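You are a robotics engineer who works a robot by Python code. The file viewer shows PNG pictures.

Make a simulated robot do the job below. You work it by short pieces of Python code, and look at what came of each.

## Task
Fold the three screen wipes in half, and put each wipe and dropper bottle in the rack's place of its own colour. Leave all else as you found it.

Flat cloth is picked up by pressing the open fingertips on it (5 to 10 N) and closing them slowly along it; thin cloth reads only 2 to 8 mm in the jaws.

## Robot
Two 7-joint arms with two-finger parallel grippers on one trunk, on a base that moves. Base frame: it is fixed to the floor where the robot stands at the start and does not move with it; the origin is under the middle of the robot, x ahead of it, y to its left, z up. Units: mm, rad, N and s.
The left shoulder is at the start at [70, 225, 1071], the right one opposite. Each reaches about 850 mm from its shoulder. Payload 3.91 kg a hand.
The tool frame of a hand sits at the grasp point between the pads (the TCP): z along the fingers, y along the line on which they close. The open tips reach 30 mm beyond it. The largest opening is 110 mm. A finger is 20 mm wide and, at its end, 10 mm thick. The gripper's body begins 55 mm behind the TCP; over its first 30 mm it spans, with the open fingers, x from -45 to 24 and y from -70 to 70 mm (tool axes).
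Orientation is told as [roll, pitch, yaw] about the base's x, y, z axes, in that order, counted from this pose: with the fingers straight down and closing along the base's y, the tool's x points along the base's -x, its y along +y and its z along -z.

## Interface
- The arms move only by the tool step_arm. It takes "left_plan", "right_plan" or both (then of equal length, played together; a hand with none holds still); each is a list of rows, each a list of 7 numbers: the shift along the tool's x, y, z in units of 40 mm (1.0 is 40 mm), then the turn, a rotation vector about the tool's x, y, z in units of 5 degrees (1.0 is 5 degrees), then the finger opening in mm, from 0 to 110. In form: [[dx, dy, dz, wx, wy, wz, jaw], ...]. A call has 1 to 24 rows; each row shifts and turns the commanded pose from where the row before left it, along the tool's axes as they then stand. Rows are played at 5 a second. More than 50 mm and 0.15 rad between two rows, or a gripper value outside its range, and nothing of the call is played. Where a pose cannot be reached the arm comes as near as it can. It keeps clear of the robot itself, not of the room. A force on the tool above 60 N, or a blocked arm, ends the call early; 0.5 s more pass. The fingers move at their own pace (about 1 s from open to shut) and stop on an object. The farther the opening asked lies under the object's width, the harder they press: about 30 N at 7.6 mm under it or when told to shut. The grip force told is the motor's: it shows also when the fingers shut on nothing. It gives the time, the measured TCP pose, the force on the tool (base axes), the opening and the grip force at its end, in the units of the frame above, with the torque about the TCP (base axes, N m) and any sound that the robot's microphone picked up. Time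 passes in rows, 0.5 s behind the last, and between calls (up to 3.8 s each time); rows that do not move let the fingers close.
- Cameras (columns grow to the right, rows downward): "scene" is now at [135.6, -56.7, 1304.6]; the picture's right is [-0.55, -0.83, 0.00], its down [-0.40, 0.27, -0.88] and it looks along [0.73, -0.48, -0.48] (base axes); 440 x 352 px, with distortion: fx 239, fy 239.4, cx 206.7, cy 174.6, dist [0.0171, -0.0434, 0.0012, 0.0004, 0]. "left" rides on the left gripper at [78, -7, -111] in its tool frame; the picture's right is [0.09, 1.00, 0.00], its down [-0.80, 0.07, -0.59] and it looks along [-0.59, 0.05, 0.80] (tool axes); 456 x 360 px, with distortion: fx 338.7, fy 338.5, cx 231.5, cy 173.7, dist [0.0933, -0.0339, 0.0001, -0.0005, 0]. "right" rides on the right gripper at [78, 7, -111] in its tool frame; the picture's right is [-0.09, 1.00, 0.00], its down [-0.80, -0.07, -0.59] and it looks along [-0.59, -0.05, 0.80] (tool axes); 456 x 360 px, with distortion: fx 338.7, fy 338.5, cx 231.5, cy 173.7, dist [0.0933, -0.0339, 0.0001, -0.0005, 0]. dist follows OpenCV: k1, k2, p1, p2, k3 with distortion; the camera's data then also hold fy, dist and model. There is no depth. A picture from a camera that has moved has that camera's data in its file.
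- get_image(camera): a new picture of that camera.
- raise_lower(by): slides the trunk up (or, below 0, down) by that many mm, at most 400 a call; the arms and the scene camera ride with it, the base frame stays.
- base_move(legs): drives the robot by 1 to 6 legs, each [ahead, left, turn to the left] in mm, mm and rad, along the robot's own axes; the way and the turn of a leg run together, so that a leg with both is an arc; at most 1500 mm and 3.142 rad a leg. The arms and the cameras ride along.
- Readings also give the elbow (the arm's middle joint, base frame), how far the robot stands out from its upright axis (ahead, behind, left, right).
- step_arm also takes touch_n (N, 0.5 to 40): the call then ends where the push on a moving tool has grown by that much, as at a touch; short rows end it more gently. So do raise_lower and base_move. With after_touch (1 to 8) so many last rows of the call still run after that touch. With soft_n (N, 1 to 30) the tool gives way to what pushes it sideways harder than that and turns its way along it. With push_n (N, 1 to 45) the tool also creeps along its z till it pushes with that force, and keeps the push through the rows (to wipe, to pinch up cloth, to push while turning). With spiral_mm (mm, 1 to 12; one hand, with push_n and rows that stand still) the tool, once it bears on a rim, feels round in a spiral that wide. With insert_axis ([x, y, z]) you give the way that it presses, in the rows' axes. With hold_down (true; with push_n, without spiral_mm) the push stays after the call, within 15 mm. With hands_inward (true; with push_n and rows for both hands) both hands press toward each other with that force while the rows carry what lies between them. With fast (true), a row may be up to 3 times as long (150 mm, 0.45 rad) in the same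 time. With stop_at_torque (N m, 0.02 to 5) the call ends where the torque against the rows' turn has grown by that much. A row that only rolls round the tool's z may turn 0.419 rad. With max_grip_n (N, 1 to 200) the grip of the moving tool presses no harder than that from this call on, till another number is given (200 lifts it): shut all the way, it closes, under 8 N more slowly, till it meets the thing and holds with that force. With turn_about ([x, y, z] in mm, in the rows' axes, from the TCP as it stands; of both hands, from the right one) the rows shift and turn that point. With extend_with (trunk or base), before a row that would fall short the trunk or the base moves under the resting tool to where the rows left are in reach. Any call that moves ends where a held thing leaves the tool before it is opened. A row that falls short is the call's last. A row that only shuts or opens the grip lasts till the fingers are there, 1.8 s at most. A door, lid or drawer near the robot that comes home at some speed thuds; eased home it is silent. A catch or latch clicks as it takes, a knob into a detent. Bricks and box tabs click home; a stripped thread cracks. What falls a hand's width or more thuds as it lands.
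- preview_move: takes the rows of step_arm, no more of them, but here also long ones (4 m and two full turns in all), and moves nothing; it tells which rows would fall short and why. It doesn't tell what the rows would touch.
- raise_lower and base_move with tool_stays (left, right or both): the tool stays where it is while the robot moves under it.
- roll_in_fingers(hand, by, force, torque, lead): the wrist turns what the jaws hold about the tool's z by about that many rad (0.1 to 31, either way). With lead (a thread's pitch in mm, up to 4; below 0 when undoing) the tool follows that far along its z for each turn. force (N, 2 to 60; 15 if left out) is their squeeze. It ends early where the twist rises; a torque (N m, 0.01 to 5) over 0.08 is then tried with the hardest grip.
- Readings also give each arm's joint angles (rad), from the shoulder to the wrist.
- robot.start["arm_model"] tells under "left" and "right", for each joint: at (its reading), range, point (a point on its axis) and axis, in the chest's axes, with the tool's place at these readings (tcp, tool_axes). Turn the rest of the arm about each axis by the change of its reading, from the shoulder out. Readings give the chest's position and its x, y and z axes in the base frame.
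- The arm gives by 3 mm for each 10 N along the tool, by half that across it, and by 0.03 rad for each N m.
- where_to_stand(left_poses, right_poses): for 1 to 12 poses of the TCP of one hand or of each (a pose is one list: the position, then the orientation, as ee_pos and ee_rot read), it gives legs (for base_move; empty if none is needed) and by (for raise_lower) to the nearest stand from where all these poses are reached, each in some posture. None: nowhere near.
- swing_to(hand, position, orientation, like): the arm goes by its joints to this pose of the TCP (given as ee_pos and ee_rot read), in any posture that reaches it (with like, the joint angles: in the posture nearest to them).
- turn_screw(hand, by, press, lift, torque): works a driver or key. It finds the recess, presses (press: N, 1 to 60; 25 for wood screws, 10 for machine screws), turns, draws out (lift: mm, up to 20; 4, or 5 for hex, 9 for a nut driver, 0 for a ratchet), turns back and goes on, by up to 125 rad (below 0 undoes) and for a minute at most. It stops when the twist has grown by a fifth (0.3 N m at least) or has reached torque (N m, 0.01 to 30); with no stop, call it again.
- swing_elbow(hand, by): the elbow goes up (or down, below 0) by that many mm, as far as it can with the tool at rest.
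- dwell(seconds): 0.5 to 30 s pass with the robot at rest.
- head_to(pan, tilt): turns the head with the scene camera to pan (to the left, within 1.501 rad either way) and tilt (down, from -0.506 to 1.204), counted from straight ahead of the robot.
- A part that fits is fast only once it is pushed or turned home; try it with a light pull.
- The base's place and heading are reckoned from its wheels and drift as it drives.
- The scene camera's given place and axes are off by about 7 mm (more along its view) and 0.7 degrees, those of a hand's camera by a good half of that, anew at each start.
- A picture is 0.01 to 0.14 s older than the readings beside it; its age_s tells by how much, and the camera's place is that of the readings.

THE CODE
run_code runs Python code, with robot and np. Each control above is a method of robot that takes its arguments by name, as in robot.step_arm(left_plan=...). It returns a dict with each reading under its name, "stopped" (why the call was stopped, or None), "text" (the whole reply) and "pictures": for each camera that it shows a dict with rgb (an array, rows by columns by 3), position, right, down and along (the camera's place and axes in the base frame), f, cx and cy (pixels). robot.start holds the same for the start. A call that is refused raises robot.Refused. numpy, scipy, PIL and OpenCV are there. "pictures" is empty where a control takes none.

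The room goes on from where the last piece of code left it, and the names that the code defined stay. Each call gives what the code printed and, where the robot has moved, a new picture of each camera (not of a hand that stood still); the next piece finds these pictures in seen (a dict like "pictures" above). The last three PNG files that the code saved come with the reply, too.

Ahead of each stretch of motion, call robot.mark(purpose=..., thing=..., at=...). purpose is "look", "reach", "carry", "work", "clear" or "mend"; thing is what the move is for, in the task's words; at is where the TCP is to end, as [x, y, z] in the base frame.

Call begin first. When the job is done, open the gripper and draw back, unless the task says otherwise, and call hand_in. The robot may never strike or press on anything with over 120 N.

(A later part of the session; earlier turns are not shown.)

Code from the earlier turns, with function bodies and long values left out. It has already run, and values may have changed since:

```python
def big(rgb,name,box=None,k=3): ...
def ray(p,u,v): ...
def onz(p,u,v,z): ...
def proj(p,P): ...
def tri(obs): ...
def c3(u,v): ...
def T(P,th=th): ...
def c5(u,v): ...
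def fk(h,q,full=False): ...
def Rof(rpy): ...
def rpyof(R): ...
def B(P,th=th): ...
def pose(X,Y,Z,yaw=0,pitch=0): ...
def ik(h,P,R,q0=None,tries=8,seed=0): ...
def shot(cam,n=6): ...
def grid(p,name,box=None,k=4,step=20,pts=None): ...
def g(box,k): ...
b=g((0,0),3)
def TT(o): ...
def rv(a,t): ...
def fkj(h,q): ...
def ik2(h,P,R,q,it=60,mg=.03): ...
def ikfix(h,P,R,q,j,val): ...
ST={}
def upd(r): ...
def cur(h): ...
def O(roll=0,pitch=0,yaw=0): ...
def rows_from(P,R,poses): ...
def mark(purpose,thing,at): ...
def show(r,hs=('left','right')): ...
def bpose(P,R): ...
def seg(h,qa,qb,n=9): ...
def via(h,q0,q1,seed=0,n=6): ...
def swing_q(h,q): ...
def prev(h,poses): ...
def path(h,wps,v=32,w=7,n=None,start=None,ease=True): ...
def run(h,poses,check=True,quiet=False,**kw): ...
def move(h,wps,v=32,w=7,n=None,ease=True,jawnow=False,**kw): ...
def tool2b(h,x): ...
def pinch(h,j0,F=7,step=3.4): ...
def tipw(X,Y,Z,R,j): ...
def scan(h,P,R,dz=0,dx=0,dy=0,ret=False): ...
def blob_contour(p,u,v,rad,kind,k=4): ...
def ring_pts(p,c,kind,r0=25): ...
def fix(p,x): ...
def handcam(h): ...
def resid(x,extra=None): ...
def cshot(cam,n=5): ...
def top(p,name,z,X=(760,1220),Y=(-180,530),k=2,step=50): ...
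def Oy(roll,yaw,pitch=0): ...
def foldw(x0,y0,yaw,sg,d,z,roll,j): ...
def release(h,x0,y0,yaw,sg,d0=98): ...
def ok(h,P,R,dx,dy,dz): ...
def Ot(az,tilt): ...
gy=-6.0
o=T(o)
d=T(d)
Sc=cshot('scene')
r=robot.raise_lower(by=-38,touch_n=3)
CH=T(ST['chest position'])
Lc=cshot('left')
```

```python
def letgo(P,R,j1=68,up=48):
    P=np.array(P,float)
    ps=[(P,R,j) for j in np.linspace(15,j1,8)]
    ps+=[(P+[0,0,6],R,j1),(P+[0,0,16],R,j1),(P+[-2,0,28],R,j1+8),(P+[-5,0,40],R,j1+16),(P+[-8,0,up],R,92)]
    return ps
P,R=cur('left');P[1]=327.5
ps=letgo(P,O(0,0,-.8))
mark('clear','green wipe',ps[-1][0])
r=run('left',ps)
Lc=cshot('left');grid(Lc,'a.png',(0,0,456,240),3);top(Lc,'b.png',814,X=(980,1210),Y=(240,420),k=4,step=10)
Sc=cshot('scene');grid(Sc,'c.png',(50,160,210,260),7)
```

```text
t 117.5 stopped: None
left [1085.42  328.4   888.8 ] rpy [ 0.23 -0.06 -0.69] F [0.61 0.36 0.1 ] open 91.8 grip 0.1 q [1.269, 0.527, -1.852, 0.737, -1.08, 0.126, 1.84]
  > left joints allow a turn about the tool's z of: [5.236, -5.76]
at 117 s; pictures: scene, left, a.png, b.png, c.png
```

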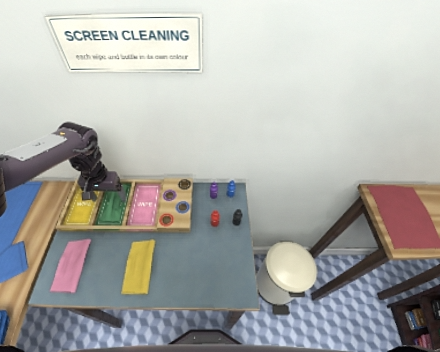

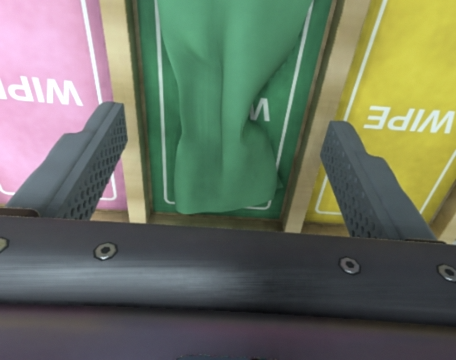

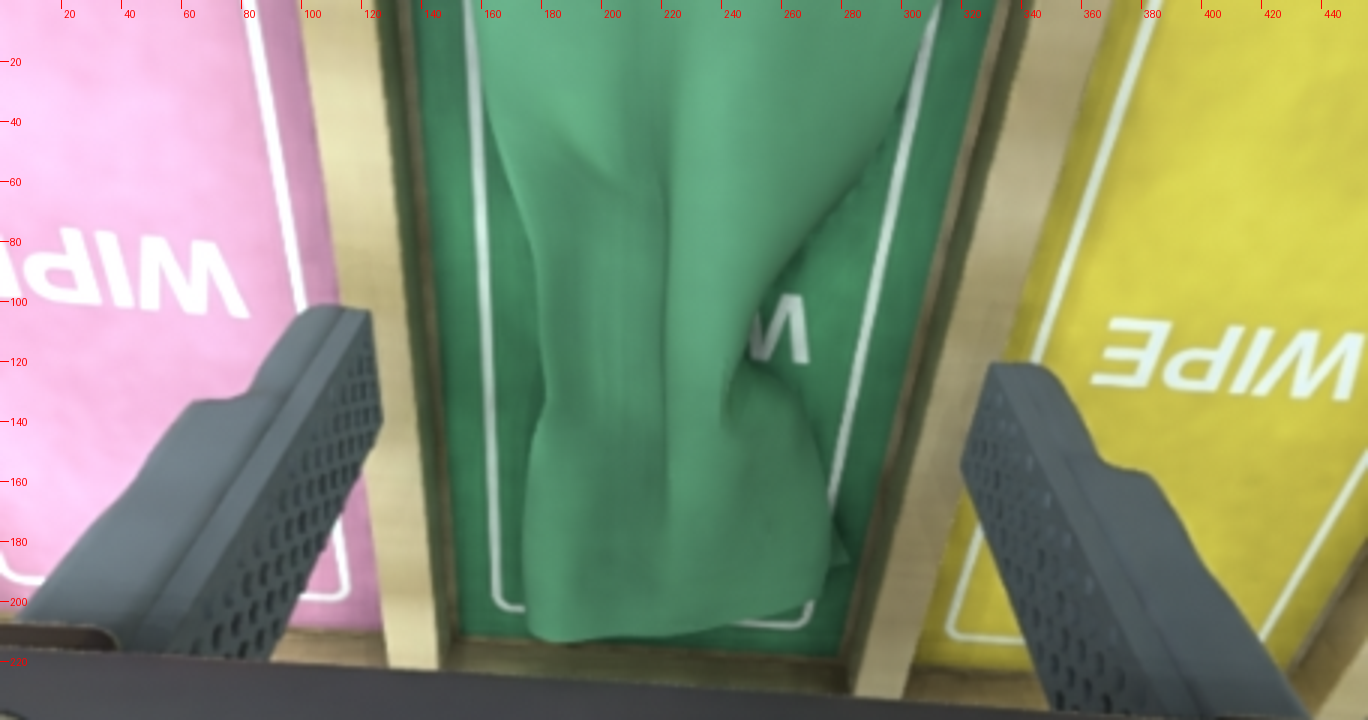

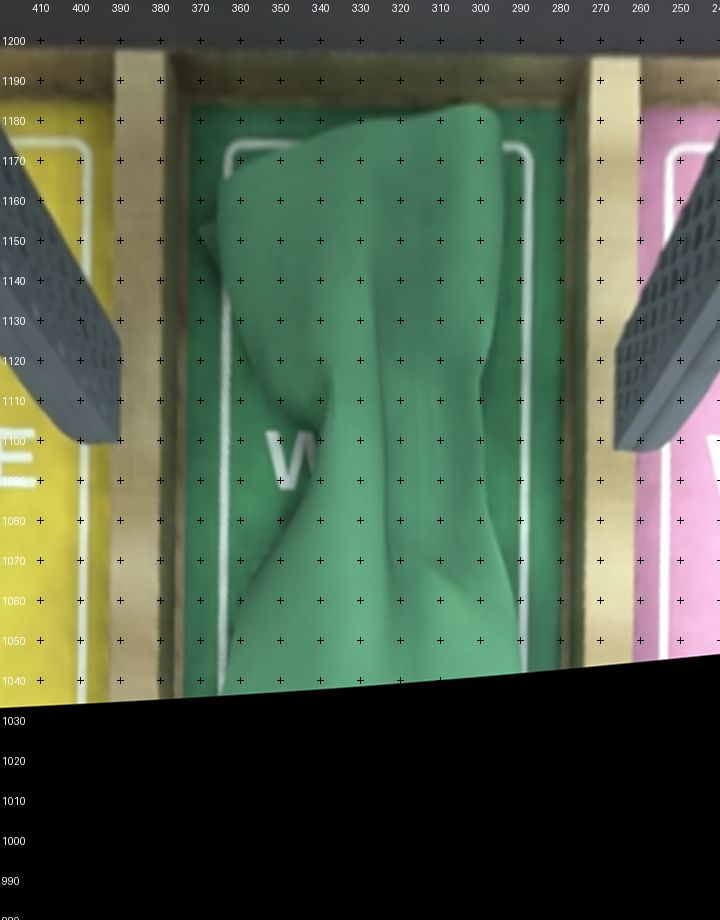

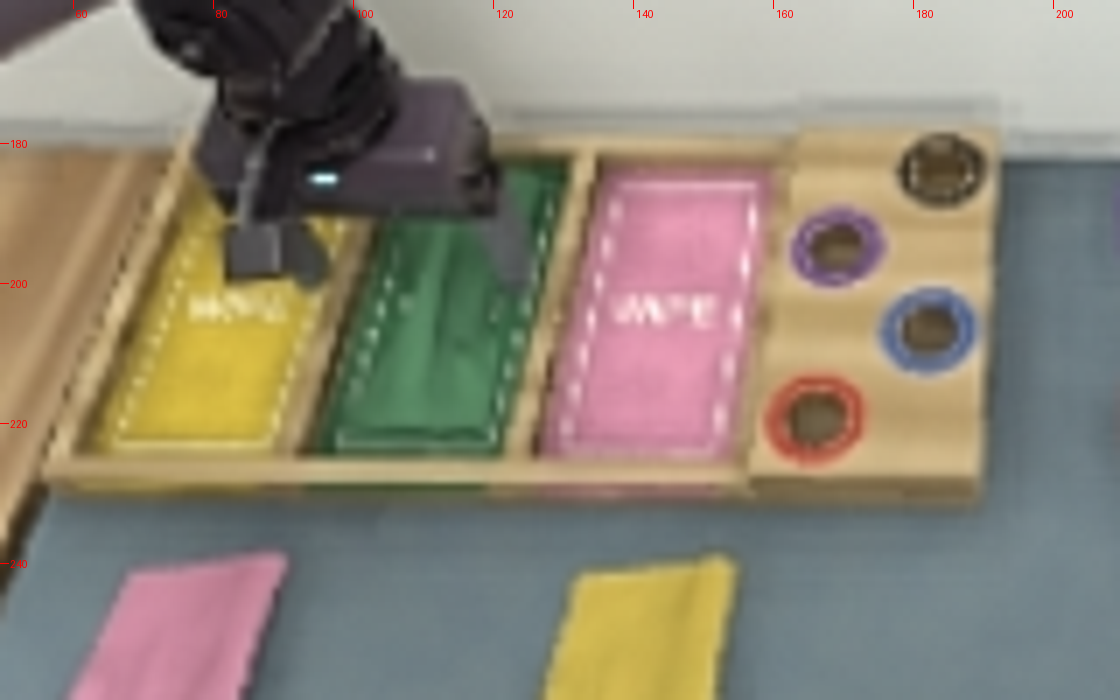

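```python
top(Sc,'a.png',804,X=(760,1000),Y=(120,500),k=3,step=20)
Rp=O(2.5,0,-1)
prev('left',[([950,230,885],Rp,32),([878,174,846],Rp,32),([878,174,832],Rp,32),([878,188,832],Rp,0),([878,215,885],Rp,0),([900,260,915],Rp,0),([1097,470,915],Rp,0),([1097,465,885],Rp,0),([1097,425,843],Rp,0)])
```

```text
left hand would fall short: row 9 (row 9: joint 3 at its end (1 is at the shoulder); short by 18.0 mm and 0.0 rad; another posture of the arm reaches the last pose; with extend_with the robot looks for a place from which the rows are in reach)
at 117 s; pictures: scene, a.png
```

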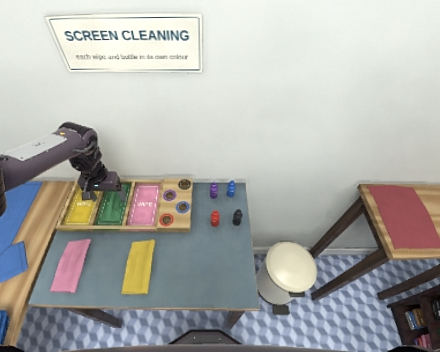

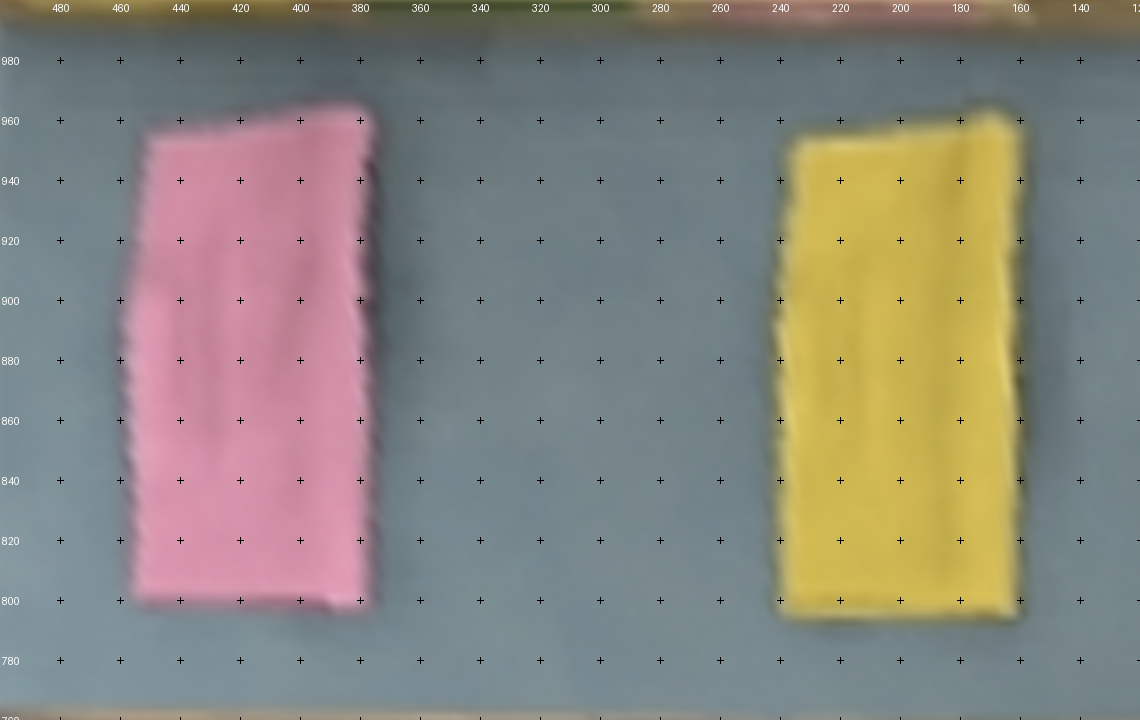

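```python
Rp=O(2.5,0,-0.7)
mark('reach','yellow wipe',[878,174,848])
r=move('left',[([878,174,890],Rp,34)],v=36,jawnow=True)
r=robot.raise_lower(by=-42);show(r,['left']);CH=T(ST['chest position']);print(CH)
prev('left',[([878,174,832],Rp,32),([878,188,832],Rp,0),([878,215,885],Rp,0),([900,260,915],Rp,0),([1097,470,915],Rp,0),([1097,465,885],Rp,0),([1097,425,843],Rp,0)])
Lc=cshot('left');top(Lc,'a.png',805,X=(800,980),Y=(110,270),k=5,step=10)
```

```text
t 119.9 stopped: None
left [876.25 171.62 893.1 ] rpy [ 2.29 -0.06 -0.8 ] F [-0.06  0.08  0.4 ] open 47.8 grip 0.1 q [1.141, 0.768, -1.778, 1.799, -1.166, -0.435, 2.543]
  > left joints allow a turn about the tool's z of: [5.76, -0.524]
t 121.8 stopped: None
left [875.71 172.6  852.4 ] rpy [ 2.41 -0.17 -0.92] F [ 0.4  -0.97 -0.2 ] open 34.0 grip 0.0 q [1.157, 0.766, -1.798, 1.808, -1.161, -0.433, 2.555]
[ 504.75   -8.43 1329.  ]
every row is in reach
at 122 s; pictures: scene, right, left, a.png
```

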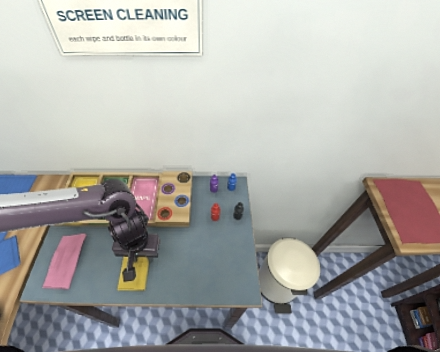

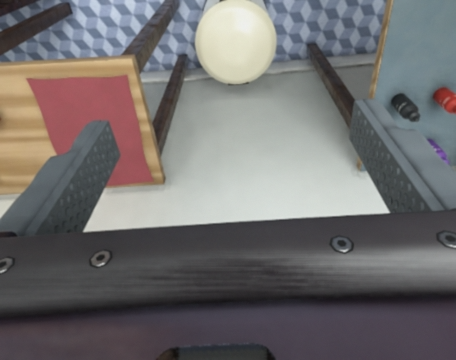

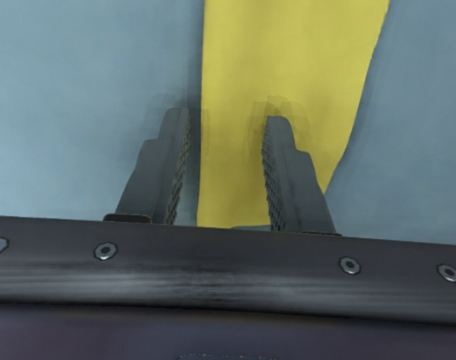

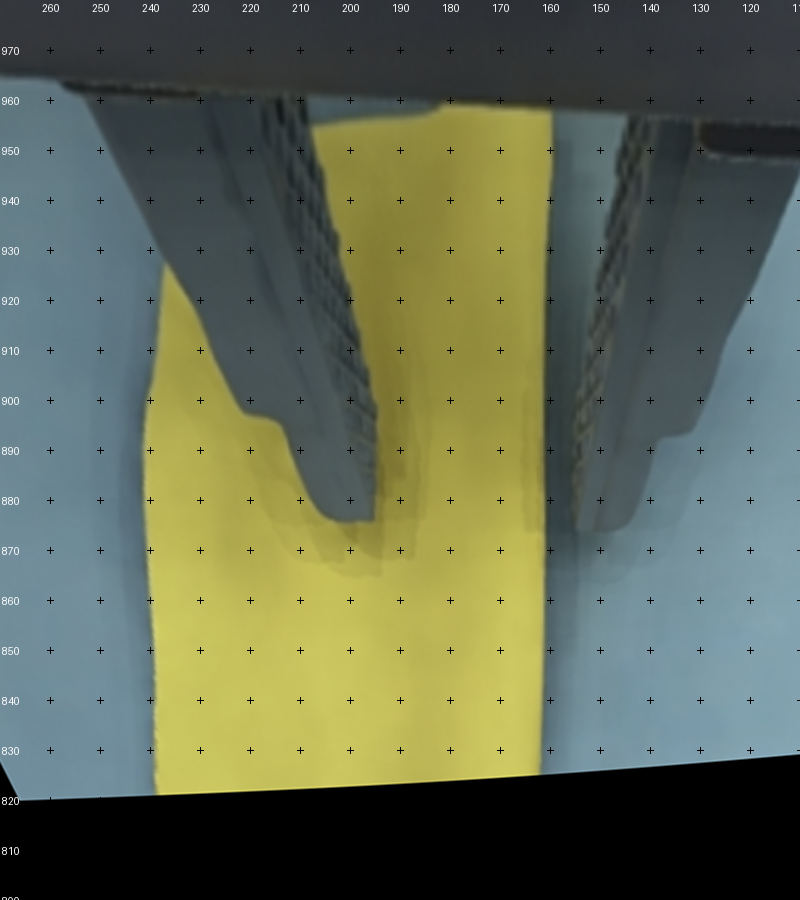

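```python
def sidepinch(h,j0,F=6,jend=4.5,n=8):
    js=list(np.linspace(j0,jend,n+1))[1:];dy=(j0-jend)/2/n
    rows=[[0,0,0,0,0,0,float(j0)]]*2+[[0,0,0,0,0,0,float(js[0])]]+[[0,dy/40,0,0,0,0,float(j)] for j in js[1:]]+[[0,dy/40,0,0,0,0,0.]]+[[0,0,0,0,0,0,0.]]*2
    r=robot.step_arm(**{h+'_plan':rows},push_n=F);ST[h+'_jaw']=0;show(r,[h]);return r
mark('reach','yellow wipe',[878,172,832])
r=move('left',[([878,172,843],Rp,34),([878,172,826],Rp,34)],v=6,touch_n=4,ease=False)
mark('work','yellow wipe',[878,187,832])
r=sidepinch('left',34)
Lc=cshot('left');grid(Lc,'a.png',(0,0,456,240),3)
Sc=cshot('scene');grid(Sc,'c.png',(50,200,210,300),7)
```

```text
t 123.5 stopped: stopped in row 5 (left hand): the force on the tool changed by as much as was asked; the commanded pose now lies on the row's line, as far along as the tool got
left [878.7  171.29 831.5 ] rpy [ 2.41  0.34 -1.03] F [-0.51 -0.8   1.7 ] open 34.0 grip 0.0 q [1.121, 0.737, -1.805, 1.735, -1.119, -0.431, 2.506]
  > left joints allow a turn about the tool's z of: [5.76, -0.524]
  > stopped in row 5 (left hand): the force on the tool changed by as much as was asked; the commanded pose now lies on the row's line, as far along as the tool got
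t 126.2 stopped: None
left [879.36 186.65 831.4 ] rpy [ 2.41  0.34 -0.63] F [-0.38 -0.96  6.9 ] open 2.5 grip 14.9 q [1.121, 0.775, -1.803, 1.74, -1.108, -0.426, 2.475]
  > left joints allow a turn about the tool's z of: [5.76, -0.524]
at 126 s; pictures: scene, left, a.png, c.png
```

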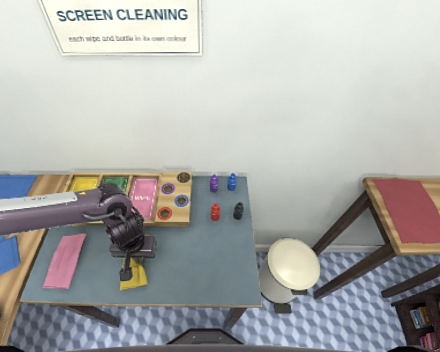

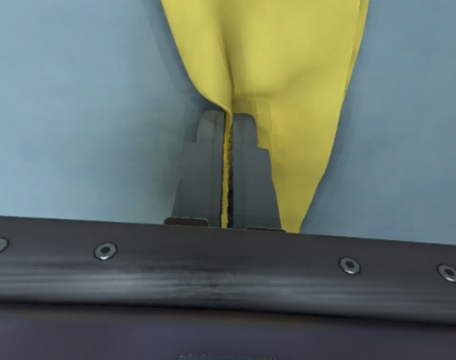

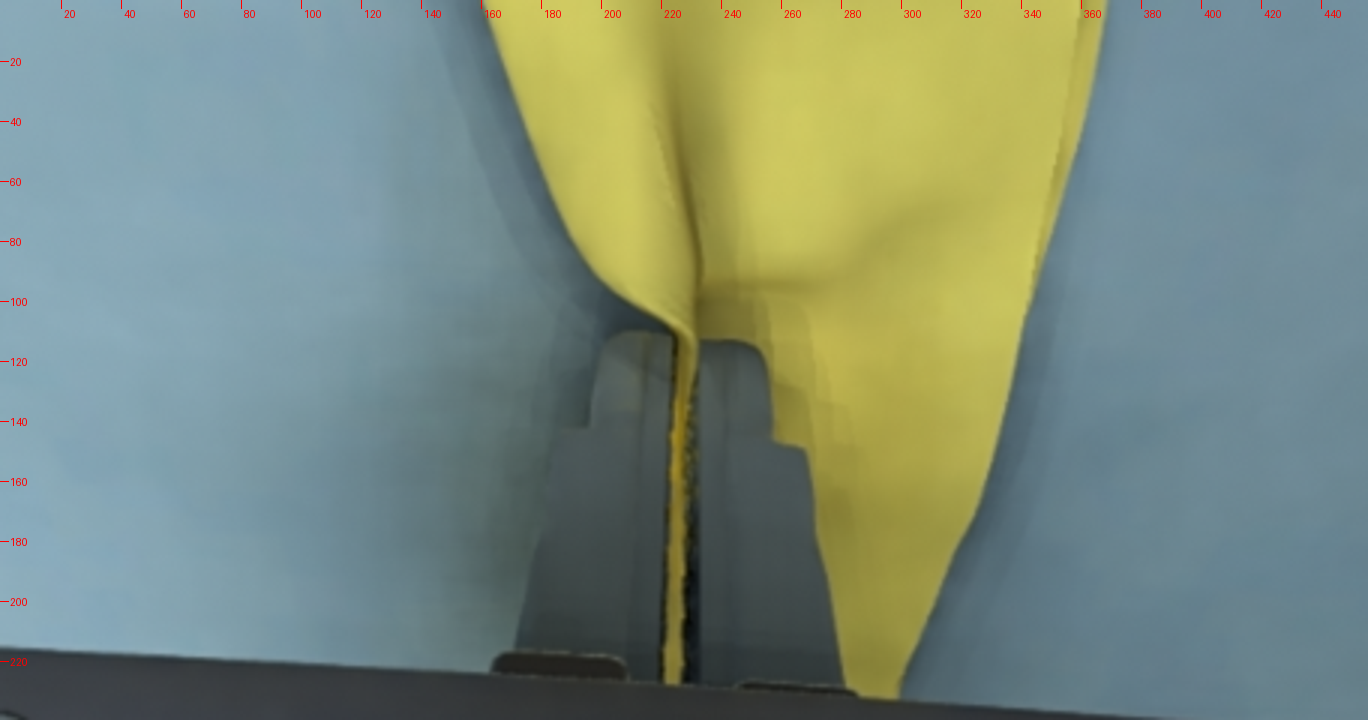

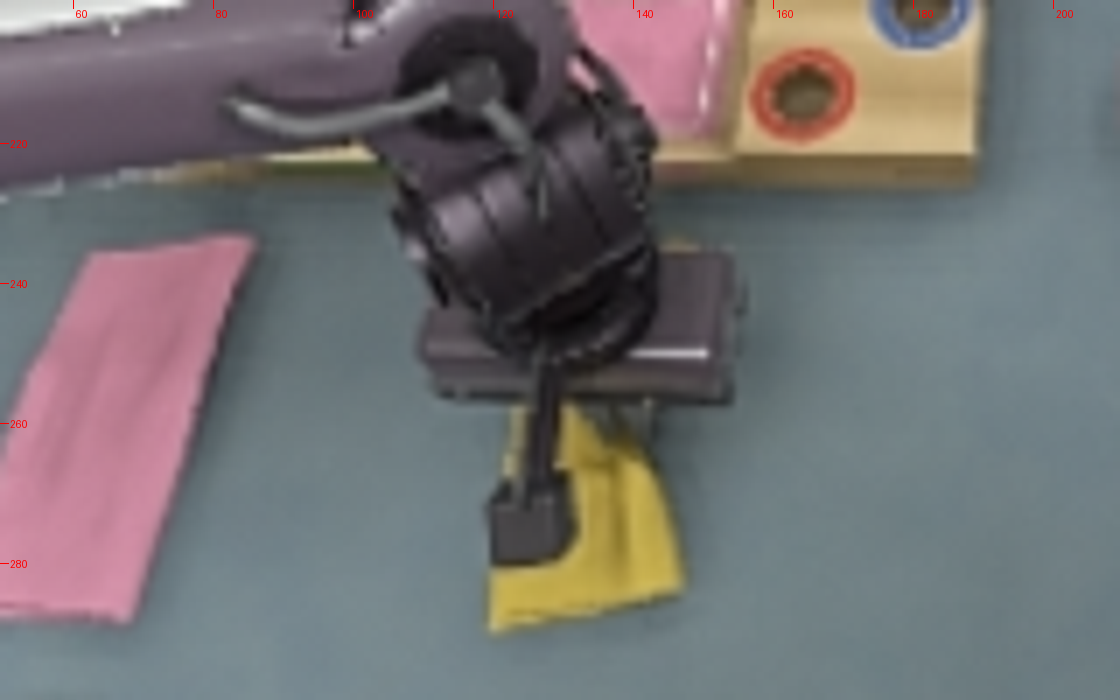

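```python
mark('carry','yellow wipe',[905,280,915])
r=move('left',[([879,197,860],Rp,0),([881,222,895],Rp,0),([905,280,915],Rp,0)],v=16)
Lc=cshot('left');grid(Lc,'a.png',(0,0,456,240),3)
Sc=cshot('scene');grid(Sc,'c.png',(20,180,180,290),7)
```

```text
t 129.6 stopped: None
left [904.81 280.07 914.7 ] rpy [ 2.52  0.   -0.63] F [-0.45 -0.24 -0.8 ] open 2.5 grip 15.1 q [1.281, 1.068, -1.731, 1.857, -1.236, -0.283, 2.323]
  > left joints allow a turn about the tool's z of: [5.411, -0.698]
at 130 s; pictures: scene, left, a.png, c.png
```

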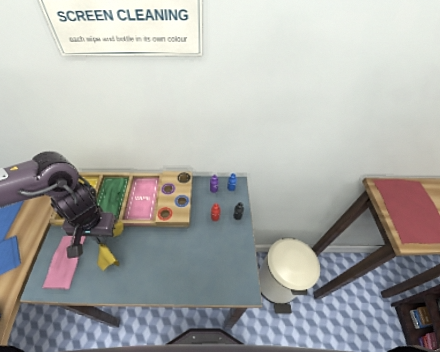

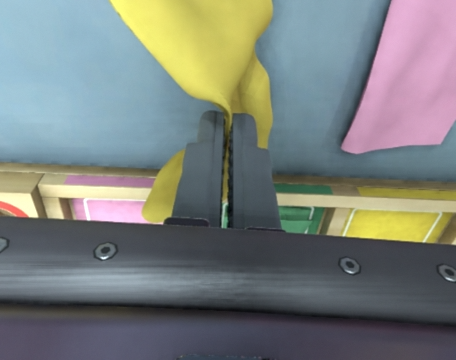

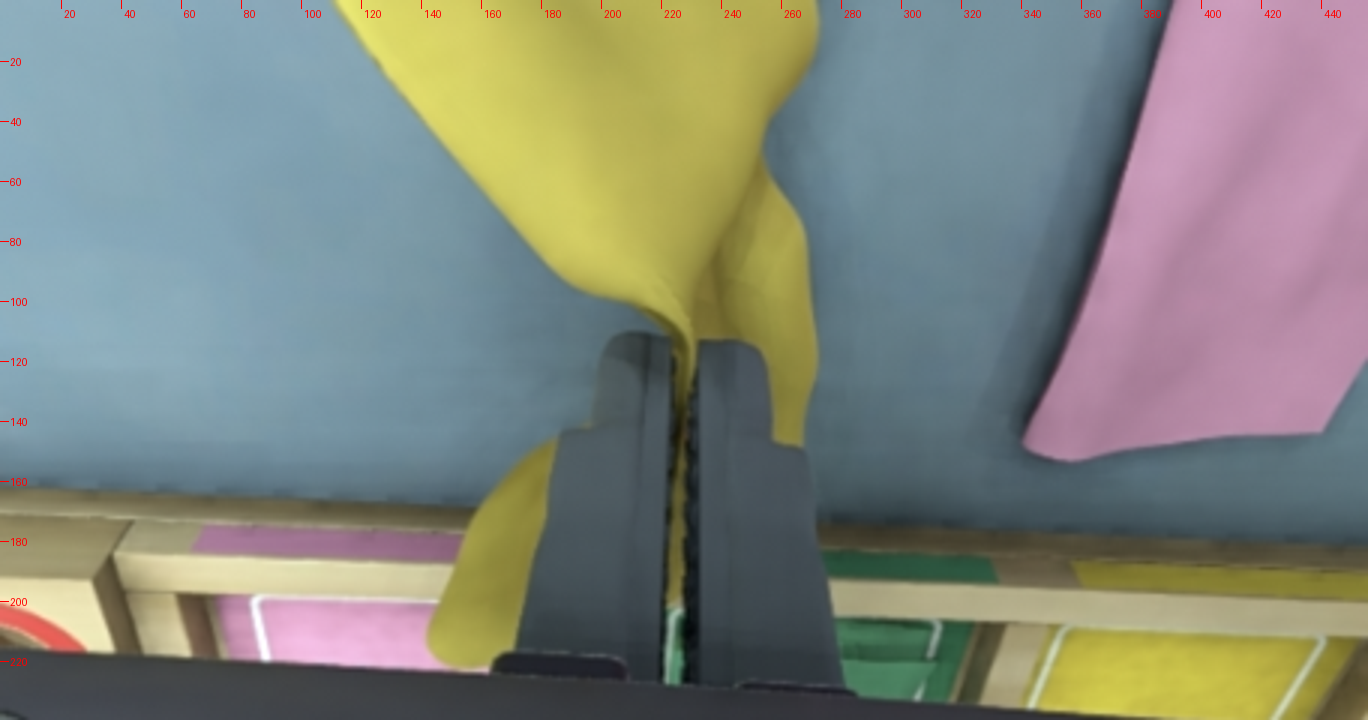

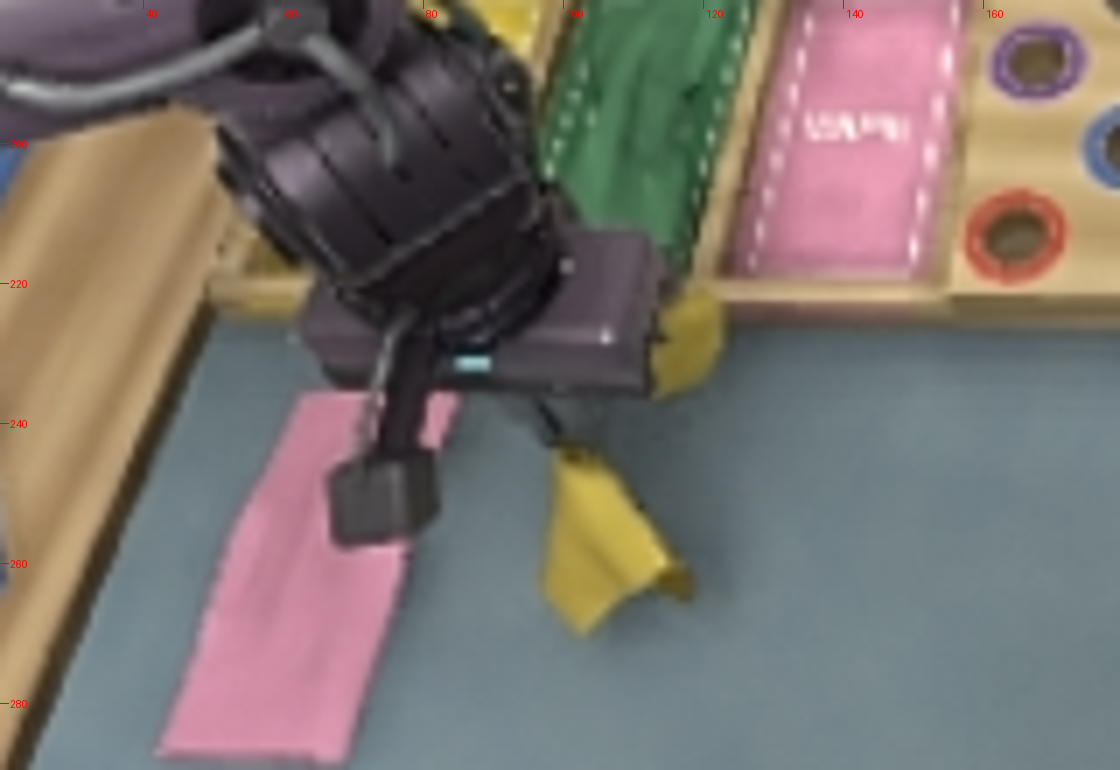

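```python
k7=g((20,180),7)
print('far spine end',TT([(Lc,*b(450,662)),(Sc,*k7(712,290))]))
for n,u in dict(nearopen=(585,635),nearspine=(690,600),left=(543,580)).items():
    o,d=ray(Sc,*k7(*u));o=T(o);d=T(d)
    print(n,[ (o+d*(z-o[2])/d[2]).round() for z in (820,835,850,865,880)])
for n,u in dict(edge1=(818,370),edge2=(805,235),edge3=(820,30),edge4=(803,445)).items():
    o,d=ray(Lc,*b(*u));o=T(o);d=T(d)
    print(n,[ (o+d*(z-o[2])/d[2]).round() for z in (820,835,850,865)])
grid(Sc,'a.png',(85,210,135,280),14,step=10)
```

```text
far spine end (array([969.33, 243.31, 878.71]), [0.7, 0.7])
nearopen [array([844., 285., 820.]), array([839., 279., 835.]), array([835., 273., 850.]), array([831., 267., 865.]), array([826., 261., 880.])]
nearspine [array([858., 245., 820.]), array([853., 240., 835.]), array([848., 235., 850.]), array([844., 229., 865.]), array([839., 224., 880.])]
left [array([866., 309., 820.]), array([861., 302., 835.]), array([856., 295., 850.]), array([852., 289., 865.]), array([847., 282., 880.])]
edge1 [array([933., 318., 820.]), array([925., 315., 835.]), array([917., 312., 850.]), array([909., 308., 865.])]
edge2 [array([902., 311., 820.]), array([896., 308., 835.]), array([890., 305., 850.]), array([885., 303., 865.])]
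edge3 [array([864., 308., 820.]), array([861., 305., 835.]), array([858., 303., 850.]), array([855., 300., 865.])]
edge4 [array([953., 318., 820.]), array([943., 314., 835.]), array([934., 311., 850.]), array([924., 308., 865.])]
at 130 s; pictures: a.png
```

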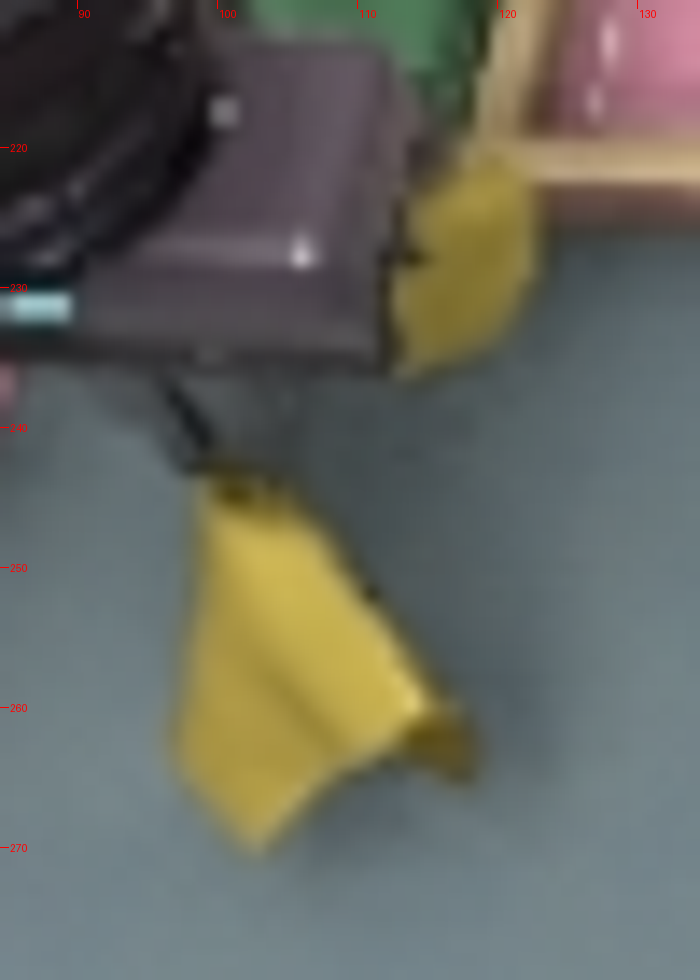

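```python
def laywps(X,Y,R):
    return [tipw(X,Y+72,886,R,0),tipw(X,Y+58,858,R,0),tipw(X,Y+32,836,R,0),tipw(X,Y+10,823,R,0),tipw(X,Y,819,R,0)]
Rp=O(2.5,0,-0.9)
lw=laywps(1098,430,Rp)
prev('left',[([1000,430,920],Rp,0)]+lw+[tipw(1098,430,810,Rp,0)])
```

```text
every row is in reach
at 130 s; pictures: scene
```

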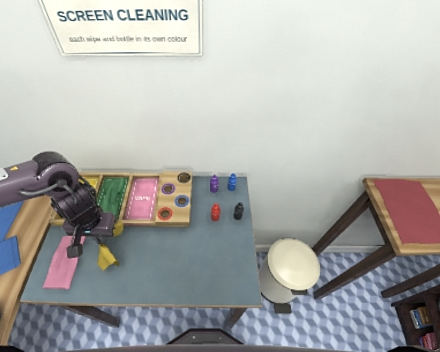

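```python
mark('carry','yellow wipe',lw[-1][0])
ps=path('left',[([1010,440,922],Rp,0),lw[0]],v=30)
ps+=path('left',lw[1:],v=10,start=ps[-1])
r=run('left',ps)
Lc=cshot('left');grid(Lc,'a.png',(0,0,456,240),3)
Sc=cshot('scene');grid(Sc,'c.png',(20,140,180,250),7)
```

```text
t 137.2 stopped: None
left [1098.16  428.88  848.5 ] rpy [ 2.35 -0.06 -0.92] F [-0.45 -0.24  0.3 ] open 2.5 grip 15.4 q [1.278, 0.424, -2.29, 0.377, -0.906, 0.567, 1.826]
  > left joints allow a turn about the tool's z of: [5.061, -1.222]
at 137 s; pictures: scene, left, a.png, c.png
```

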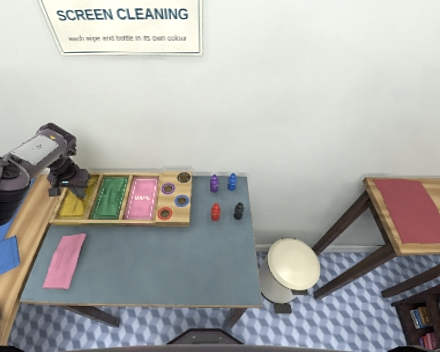

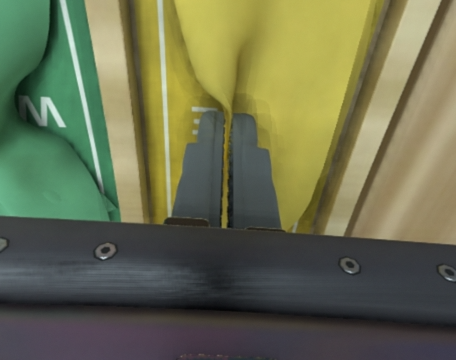

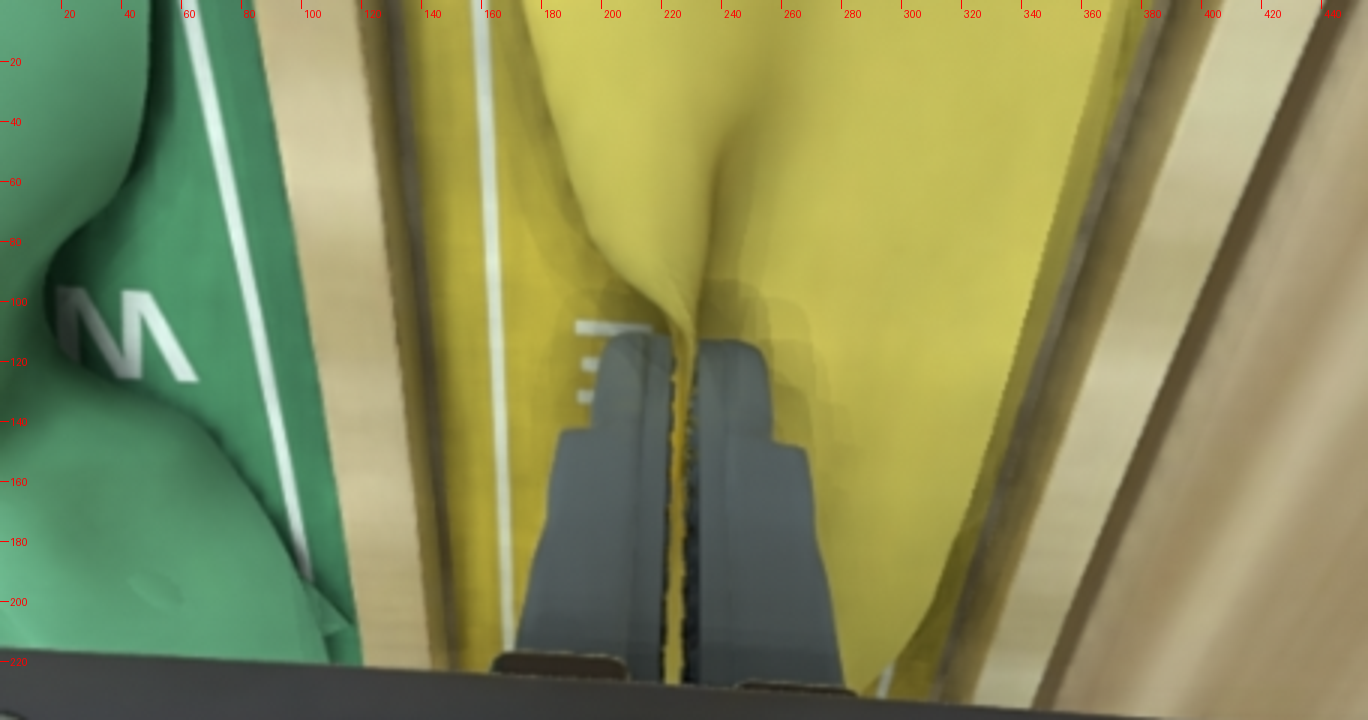

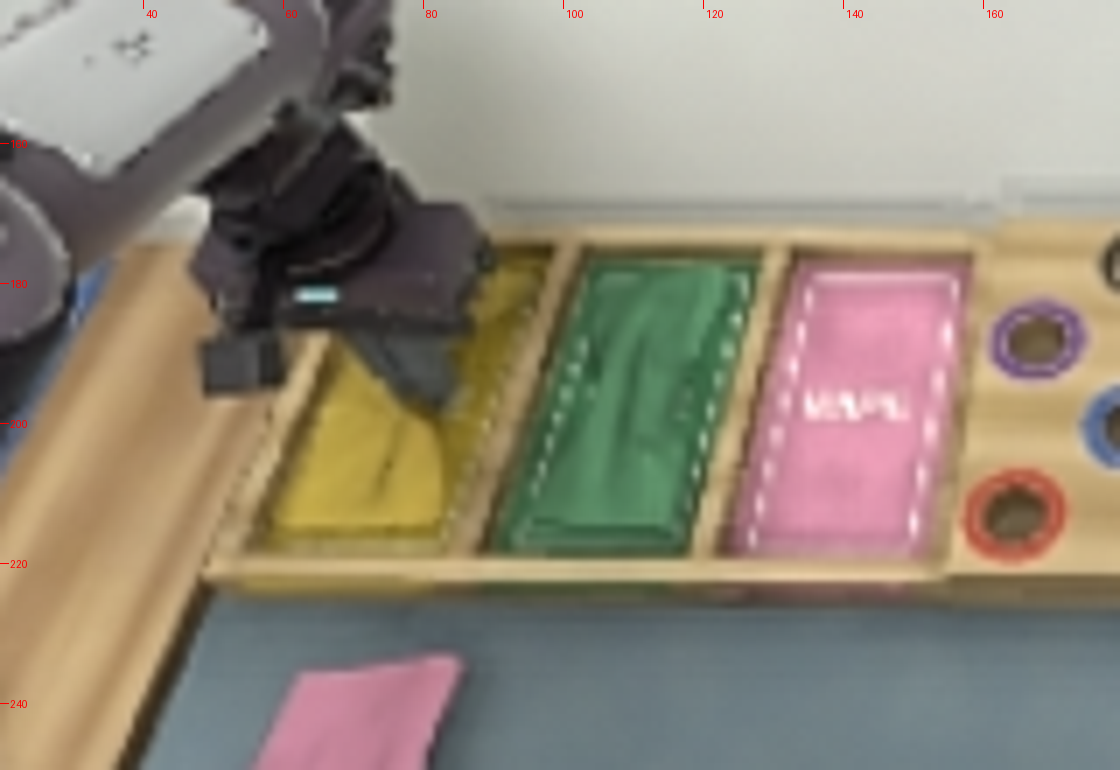

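```python
def siderelease(X,Y,R):
    ps=[tipw(X,Y,815,R,0),tipw(X,Y,814.5,R,8),tipw(X,Y-3,814.5,R,14),tipw(X,Y-6,815,R,20),tipw(X,Y-9,817,R,24),tipw(X,Y-11,823,R,28),tipw(X,Y-16,831,R,34),tipw(X,Y-24,838,R,34),tipw(X,Y-34,846,R,34),tipw(X-2,Y-42,856,R,34)]
    return ps
ps=siderelease(1098,427,Rp)
mark('clear','yellow wipe',ps[-1][0])
r=run('left',ps)
Lc=cshot('left');grid(Lc,'a.png',(0,0,456,240),3);top(Lc,'b.png',814,X=(1000,1210),Y=(270,510),k=4,step=10)
Sc=cshot('scene');grid(Sc,'c.png',(20,140,180,250),7)
```

```text
t 140.6 stopped: None
left [1092.8   384.29  887.9 ] rpy [ 2.52 -0.17 -1.09] F [0.24 0.97 0.9 ] open 33.8 grip 0.0 q [1.431, 0.576, -2.119, 0.771, -1.033, 0.298, 1.876]
  > left joints allow a turn about the tool's z of: [5.061, -1.571]
at 141 s; pictures: scene, left, a.png, b.png, c.png
```

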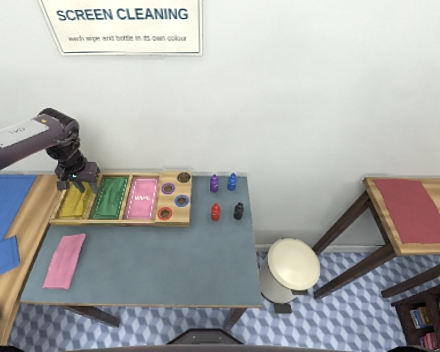

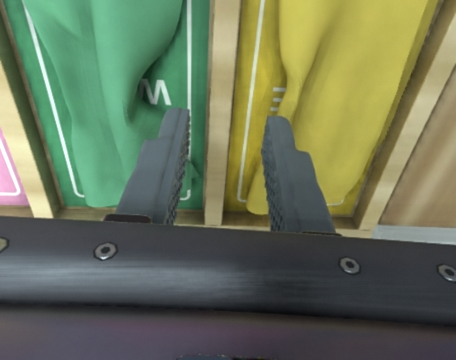

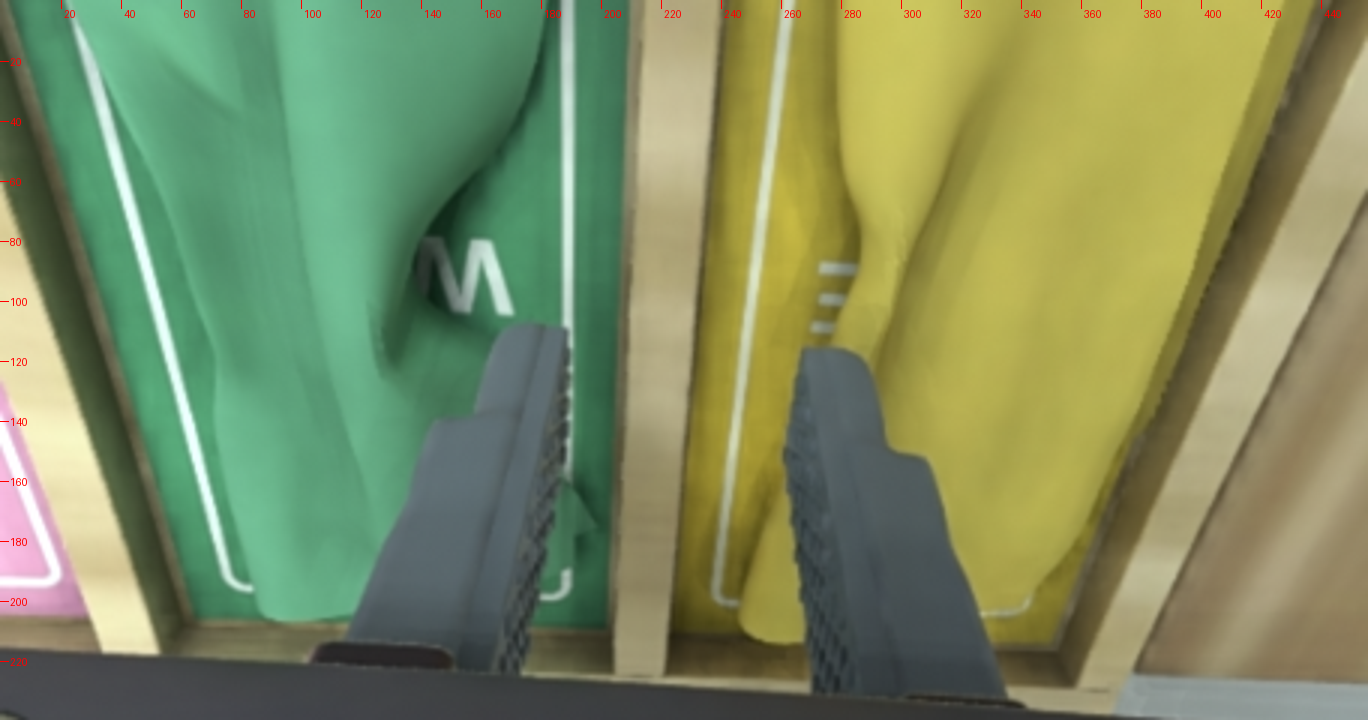

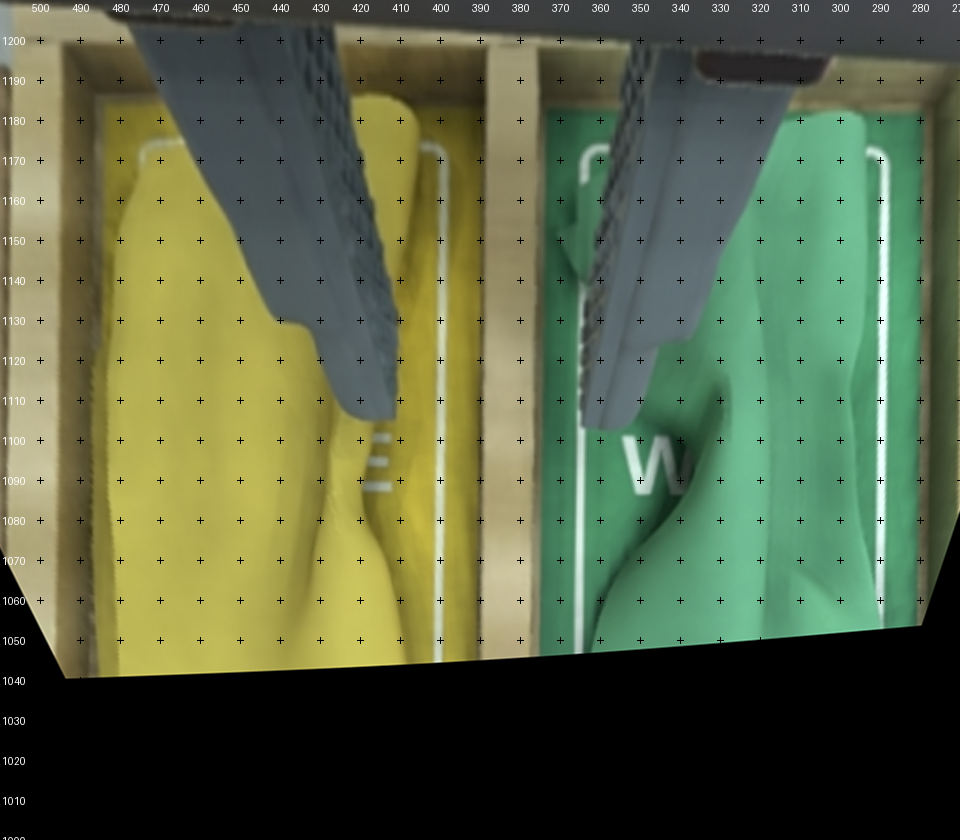

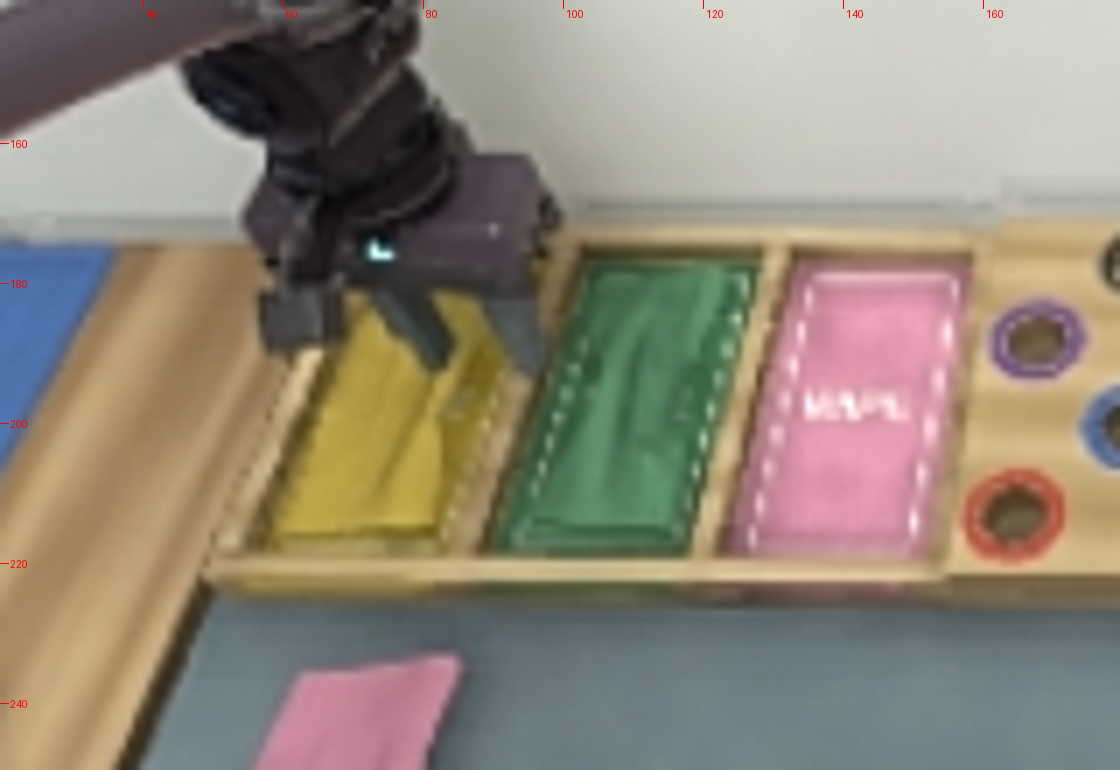

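```python
def smooth(X,Yc,j0,j1,R,sg,F=4,n=8):
    """pinned finger on the side sg stays; the other strokes away from it"""
    dy=-sg*(j1-j0)/2/n;js=list(np.linspace(j0,j1,n+1))[1:]
    rows=[[0,0,0,0,0,0,float(j0)]]+[[0,0,0,0,0,0,float(js[0])]]+[[0,dy/40,0,0,0,0,float(j)] for j in js[1:]]+[[0,dy/40,0,0,0,0,float(j1)]]
    r=robot.step_arm(left_plan=rows,push_n=F);ST['left_jaw']=j1;show(r,['left']);return r
Rs=O(-4,0,-0.9)
mark('work','yellow wipe',tipw(1098,444,813,Rs,3)[0])
r=move('left',[tipw(1098,435,852,Rs,3),tipw(1098,444,828,Rs,3)],v=18,jawnow=True)
r=move('left',[tipw(1098,444,806,Rs,3)],v=5,touch_n=3,ease=False)
mark('work','yellow wipe',tipw(1098,428,813,Rs,3)[0])
r=smooth(1098,444,3,35,Rs,1)
Lc=cshot('left');grid(Lc,'a.png',(0,0,456,240),3)
```

```text
t 142.5 stopped: None
left [1099.46  447.08  857.7 ] rpy [-4.24  0.06 -0.63] F [-0.08 -0.06  1.1 ] open 7.2 grip 0.1 q [1.232, 0.403, -2.461, 0.218, -0.763, 0.885, 1.906]
  > left joints allow a turn about the tool's z of: [5.061, -1.047]
t 144.2 stopped: stopped in row 4 (left hand): the force on the tool changed by as much as was asked; the commanded pose now lies on the row's line, as far along as the tool got
left [1098.32  445.64  844.6 ] rpy [-3.95  0.17 -0.74] F [0.3  0.11 1.4 ] open 2.0 grip 0.1 q [1.232, 0.414, -2.552, 0.269, -0.625, 0.902, 2.051]
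  > left joints allow a turn about the tool's z of: [5.061, -0.873]
  > stopped in row 4 (left hand): the force on the tool changed by as much as was asked; the commanded pose now lies on the row's line, as far along as the tool got
t 146.9 stopped: None
left [1097.85  428.63  844.5 ] rpy [-3.67  0.29 -0.63] F [-0.39  0.32  4.4 ] open 34.9 grip 0.1 q [1.272, 0.424, -2.475, 0.354, -0.71, 0.808, 1.991]
  > left joints allow a turn about the tool's z of: [5.061, -1.047]
at 147 s; pictures: scene, left, a.png
```

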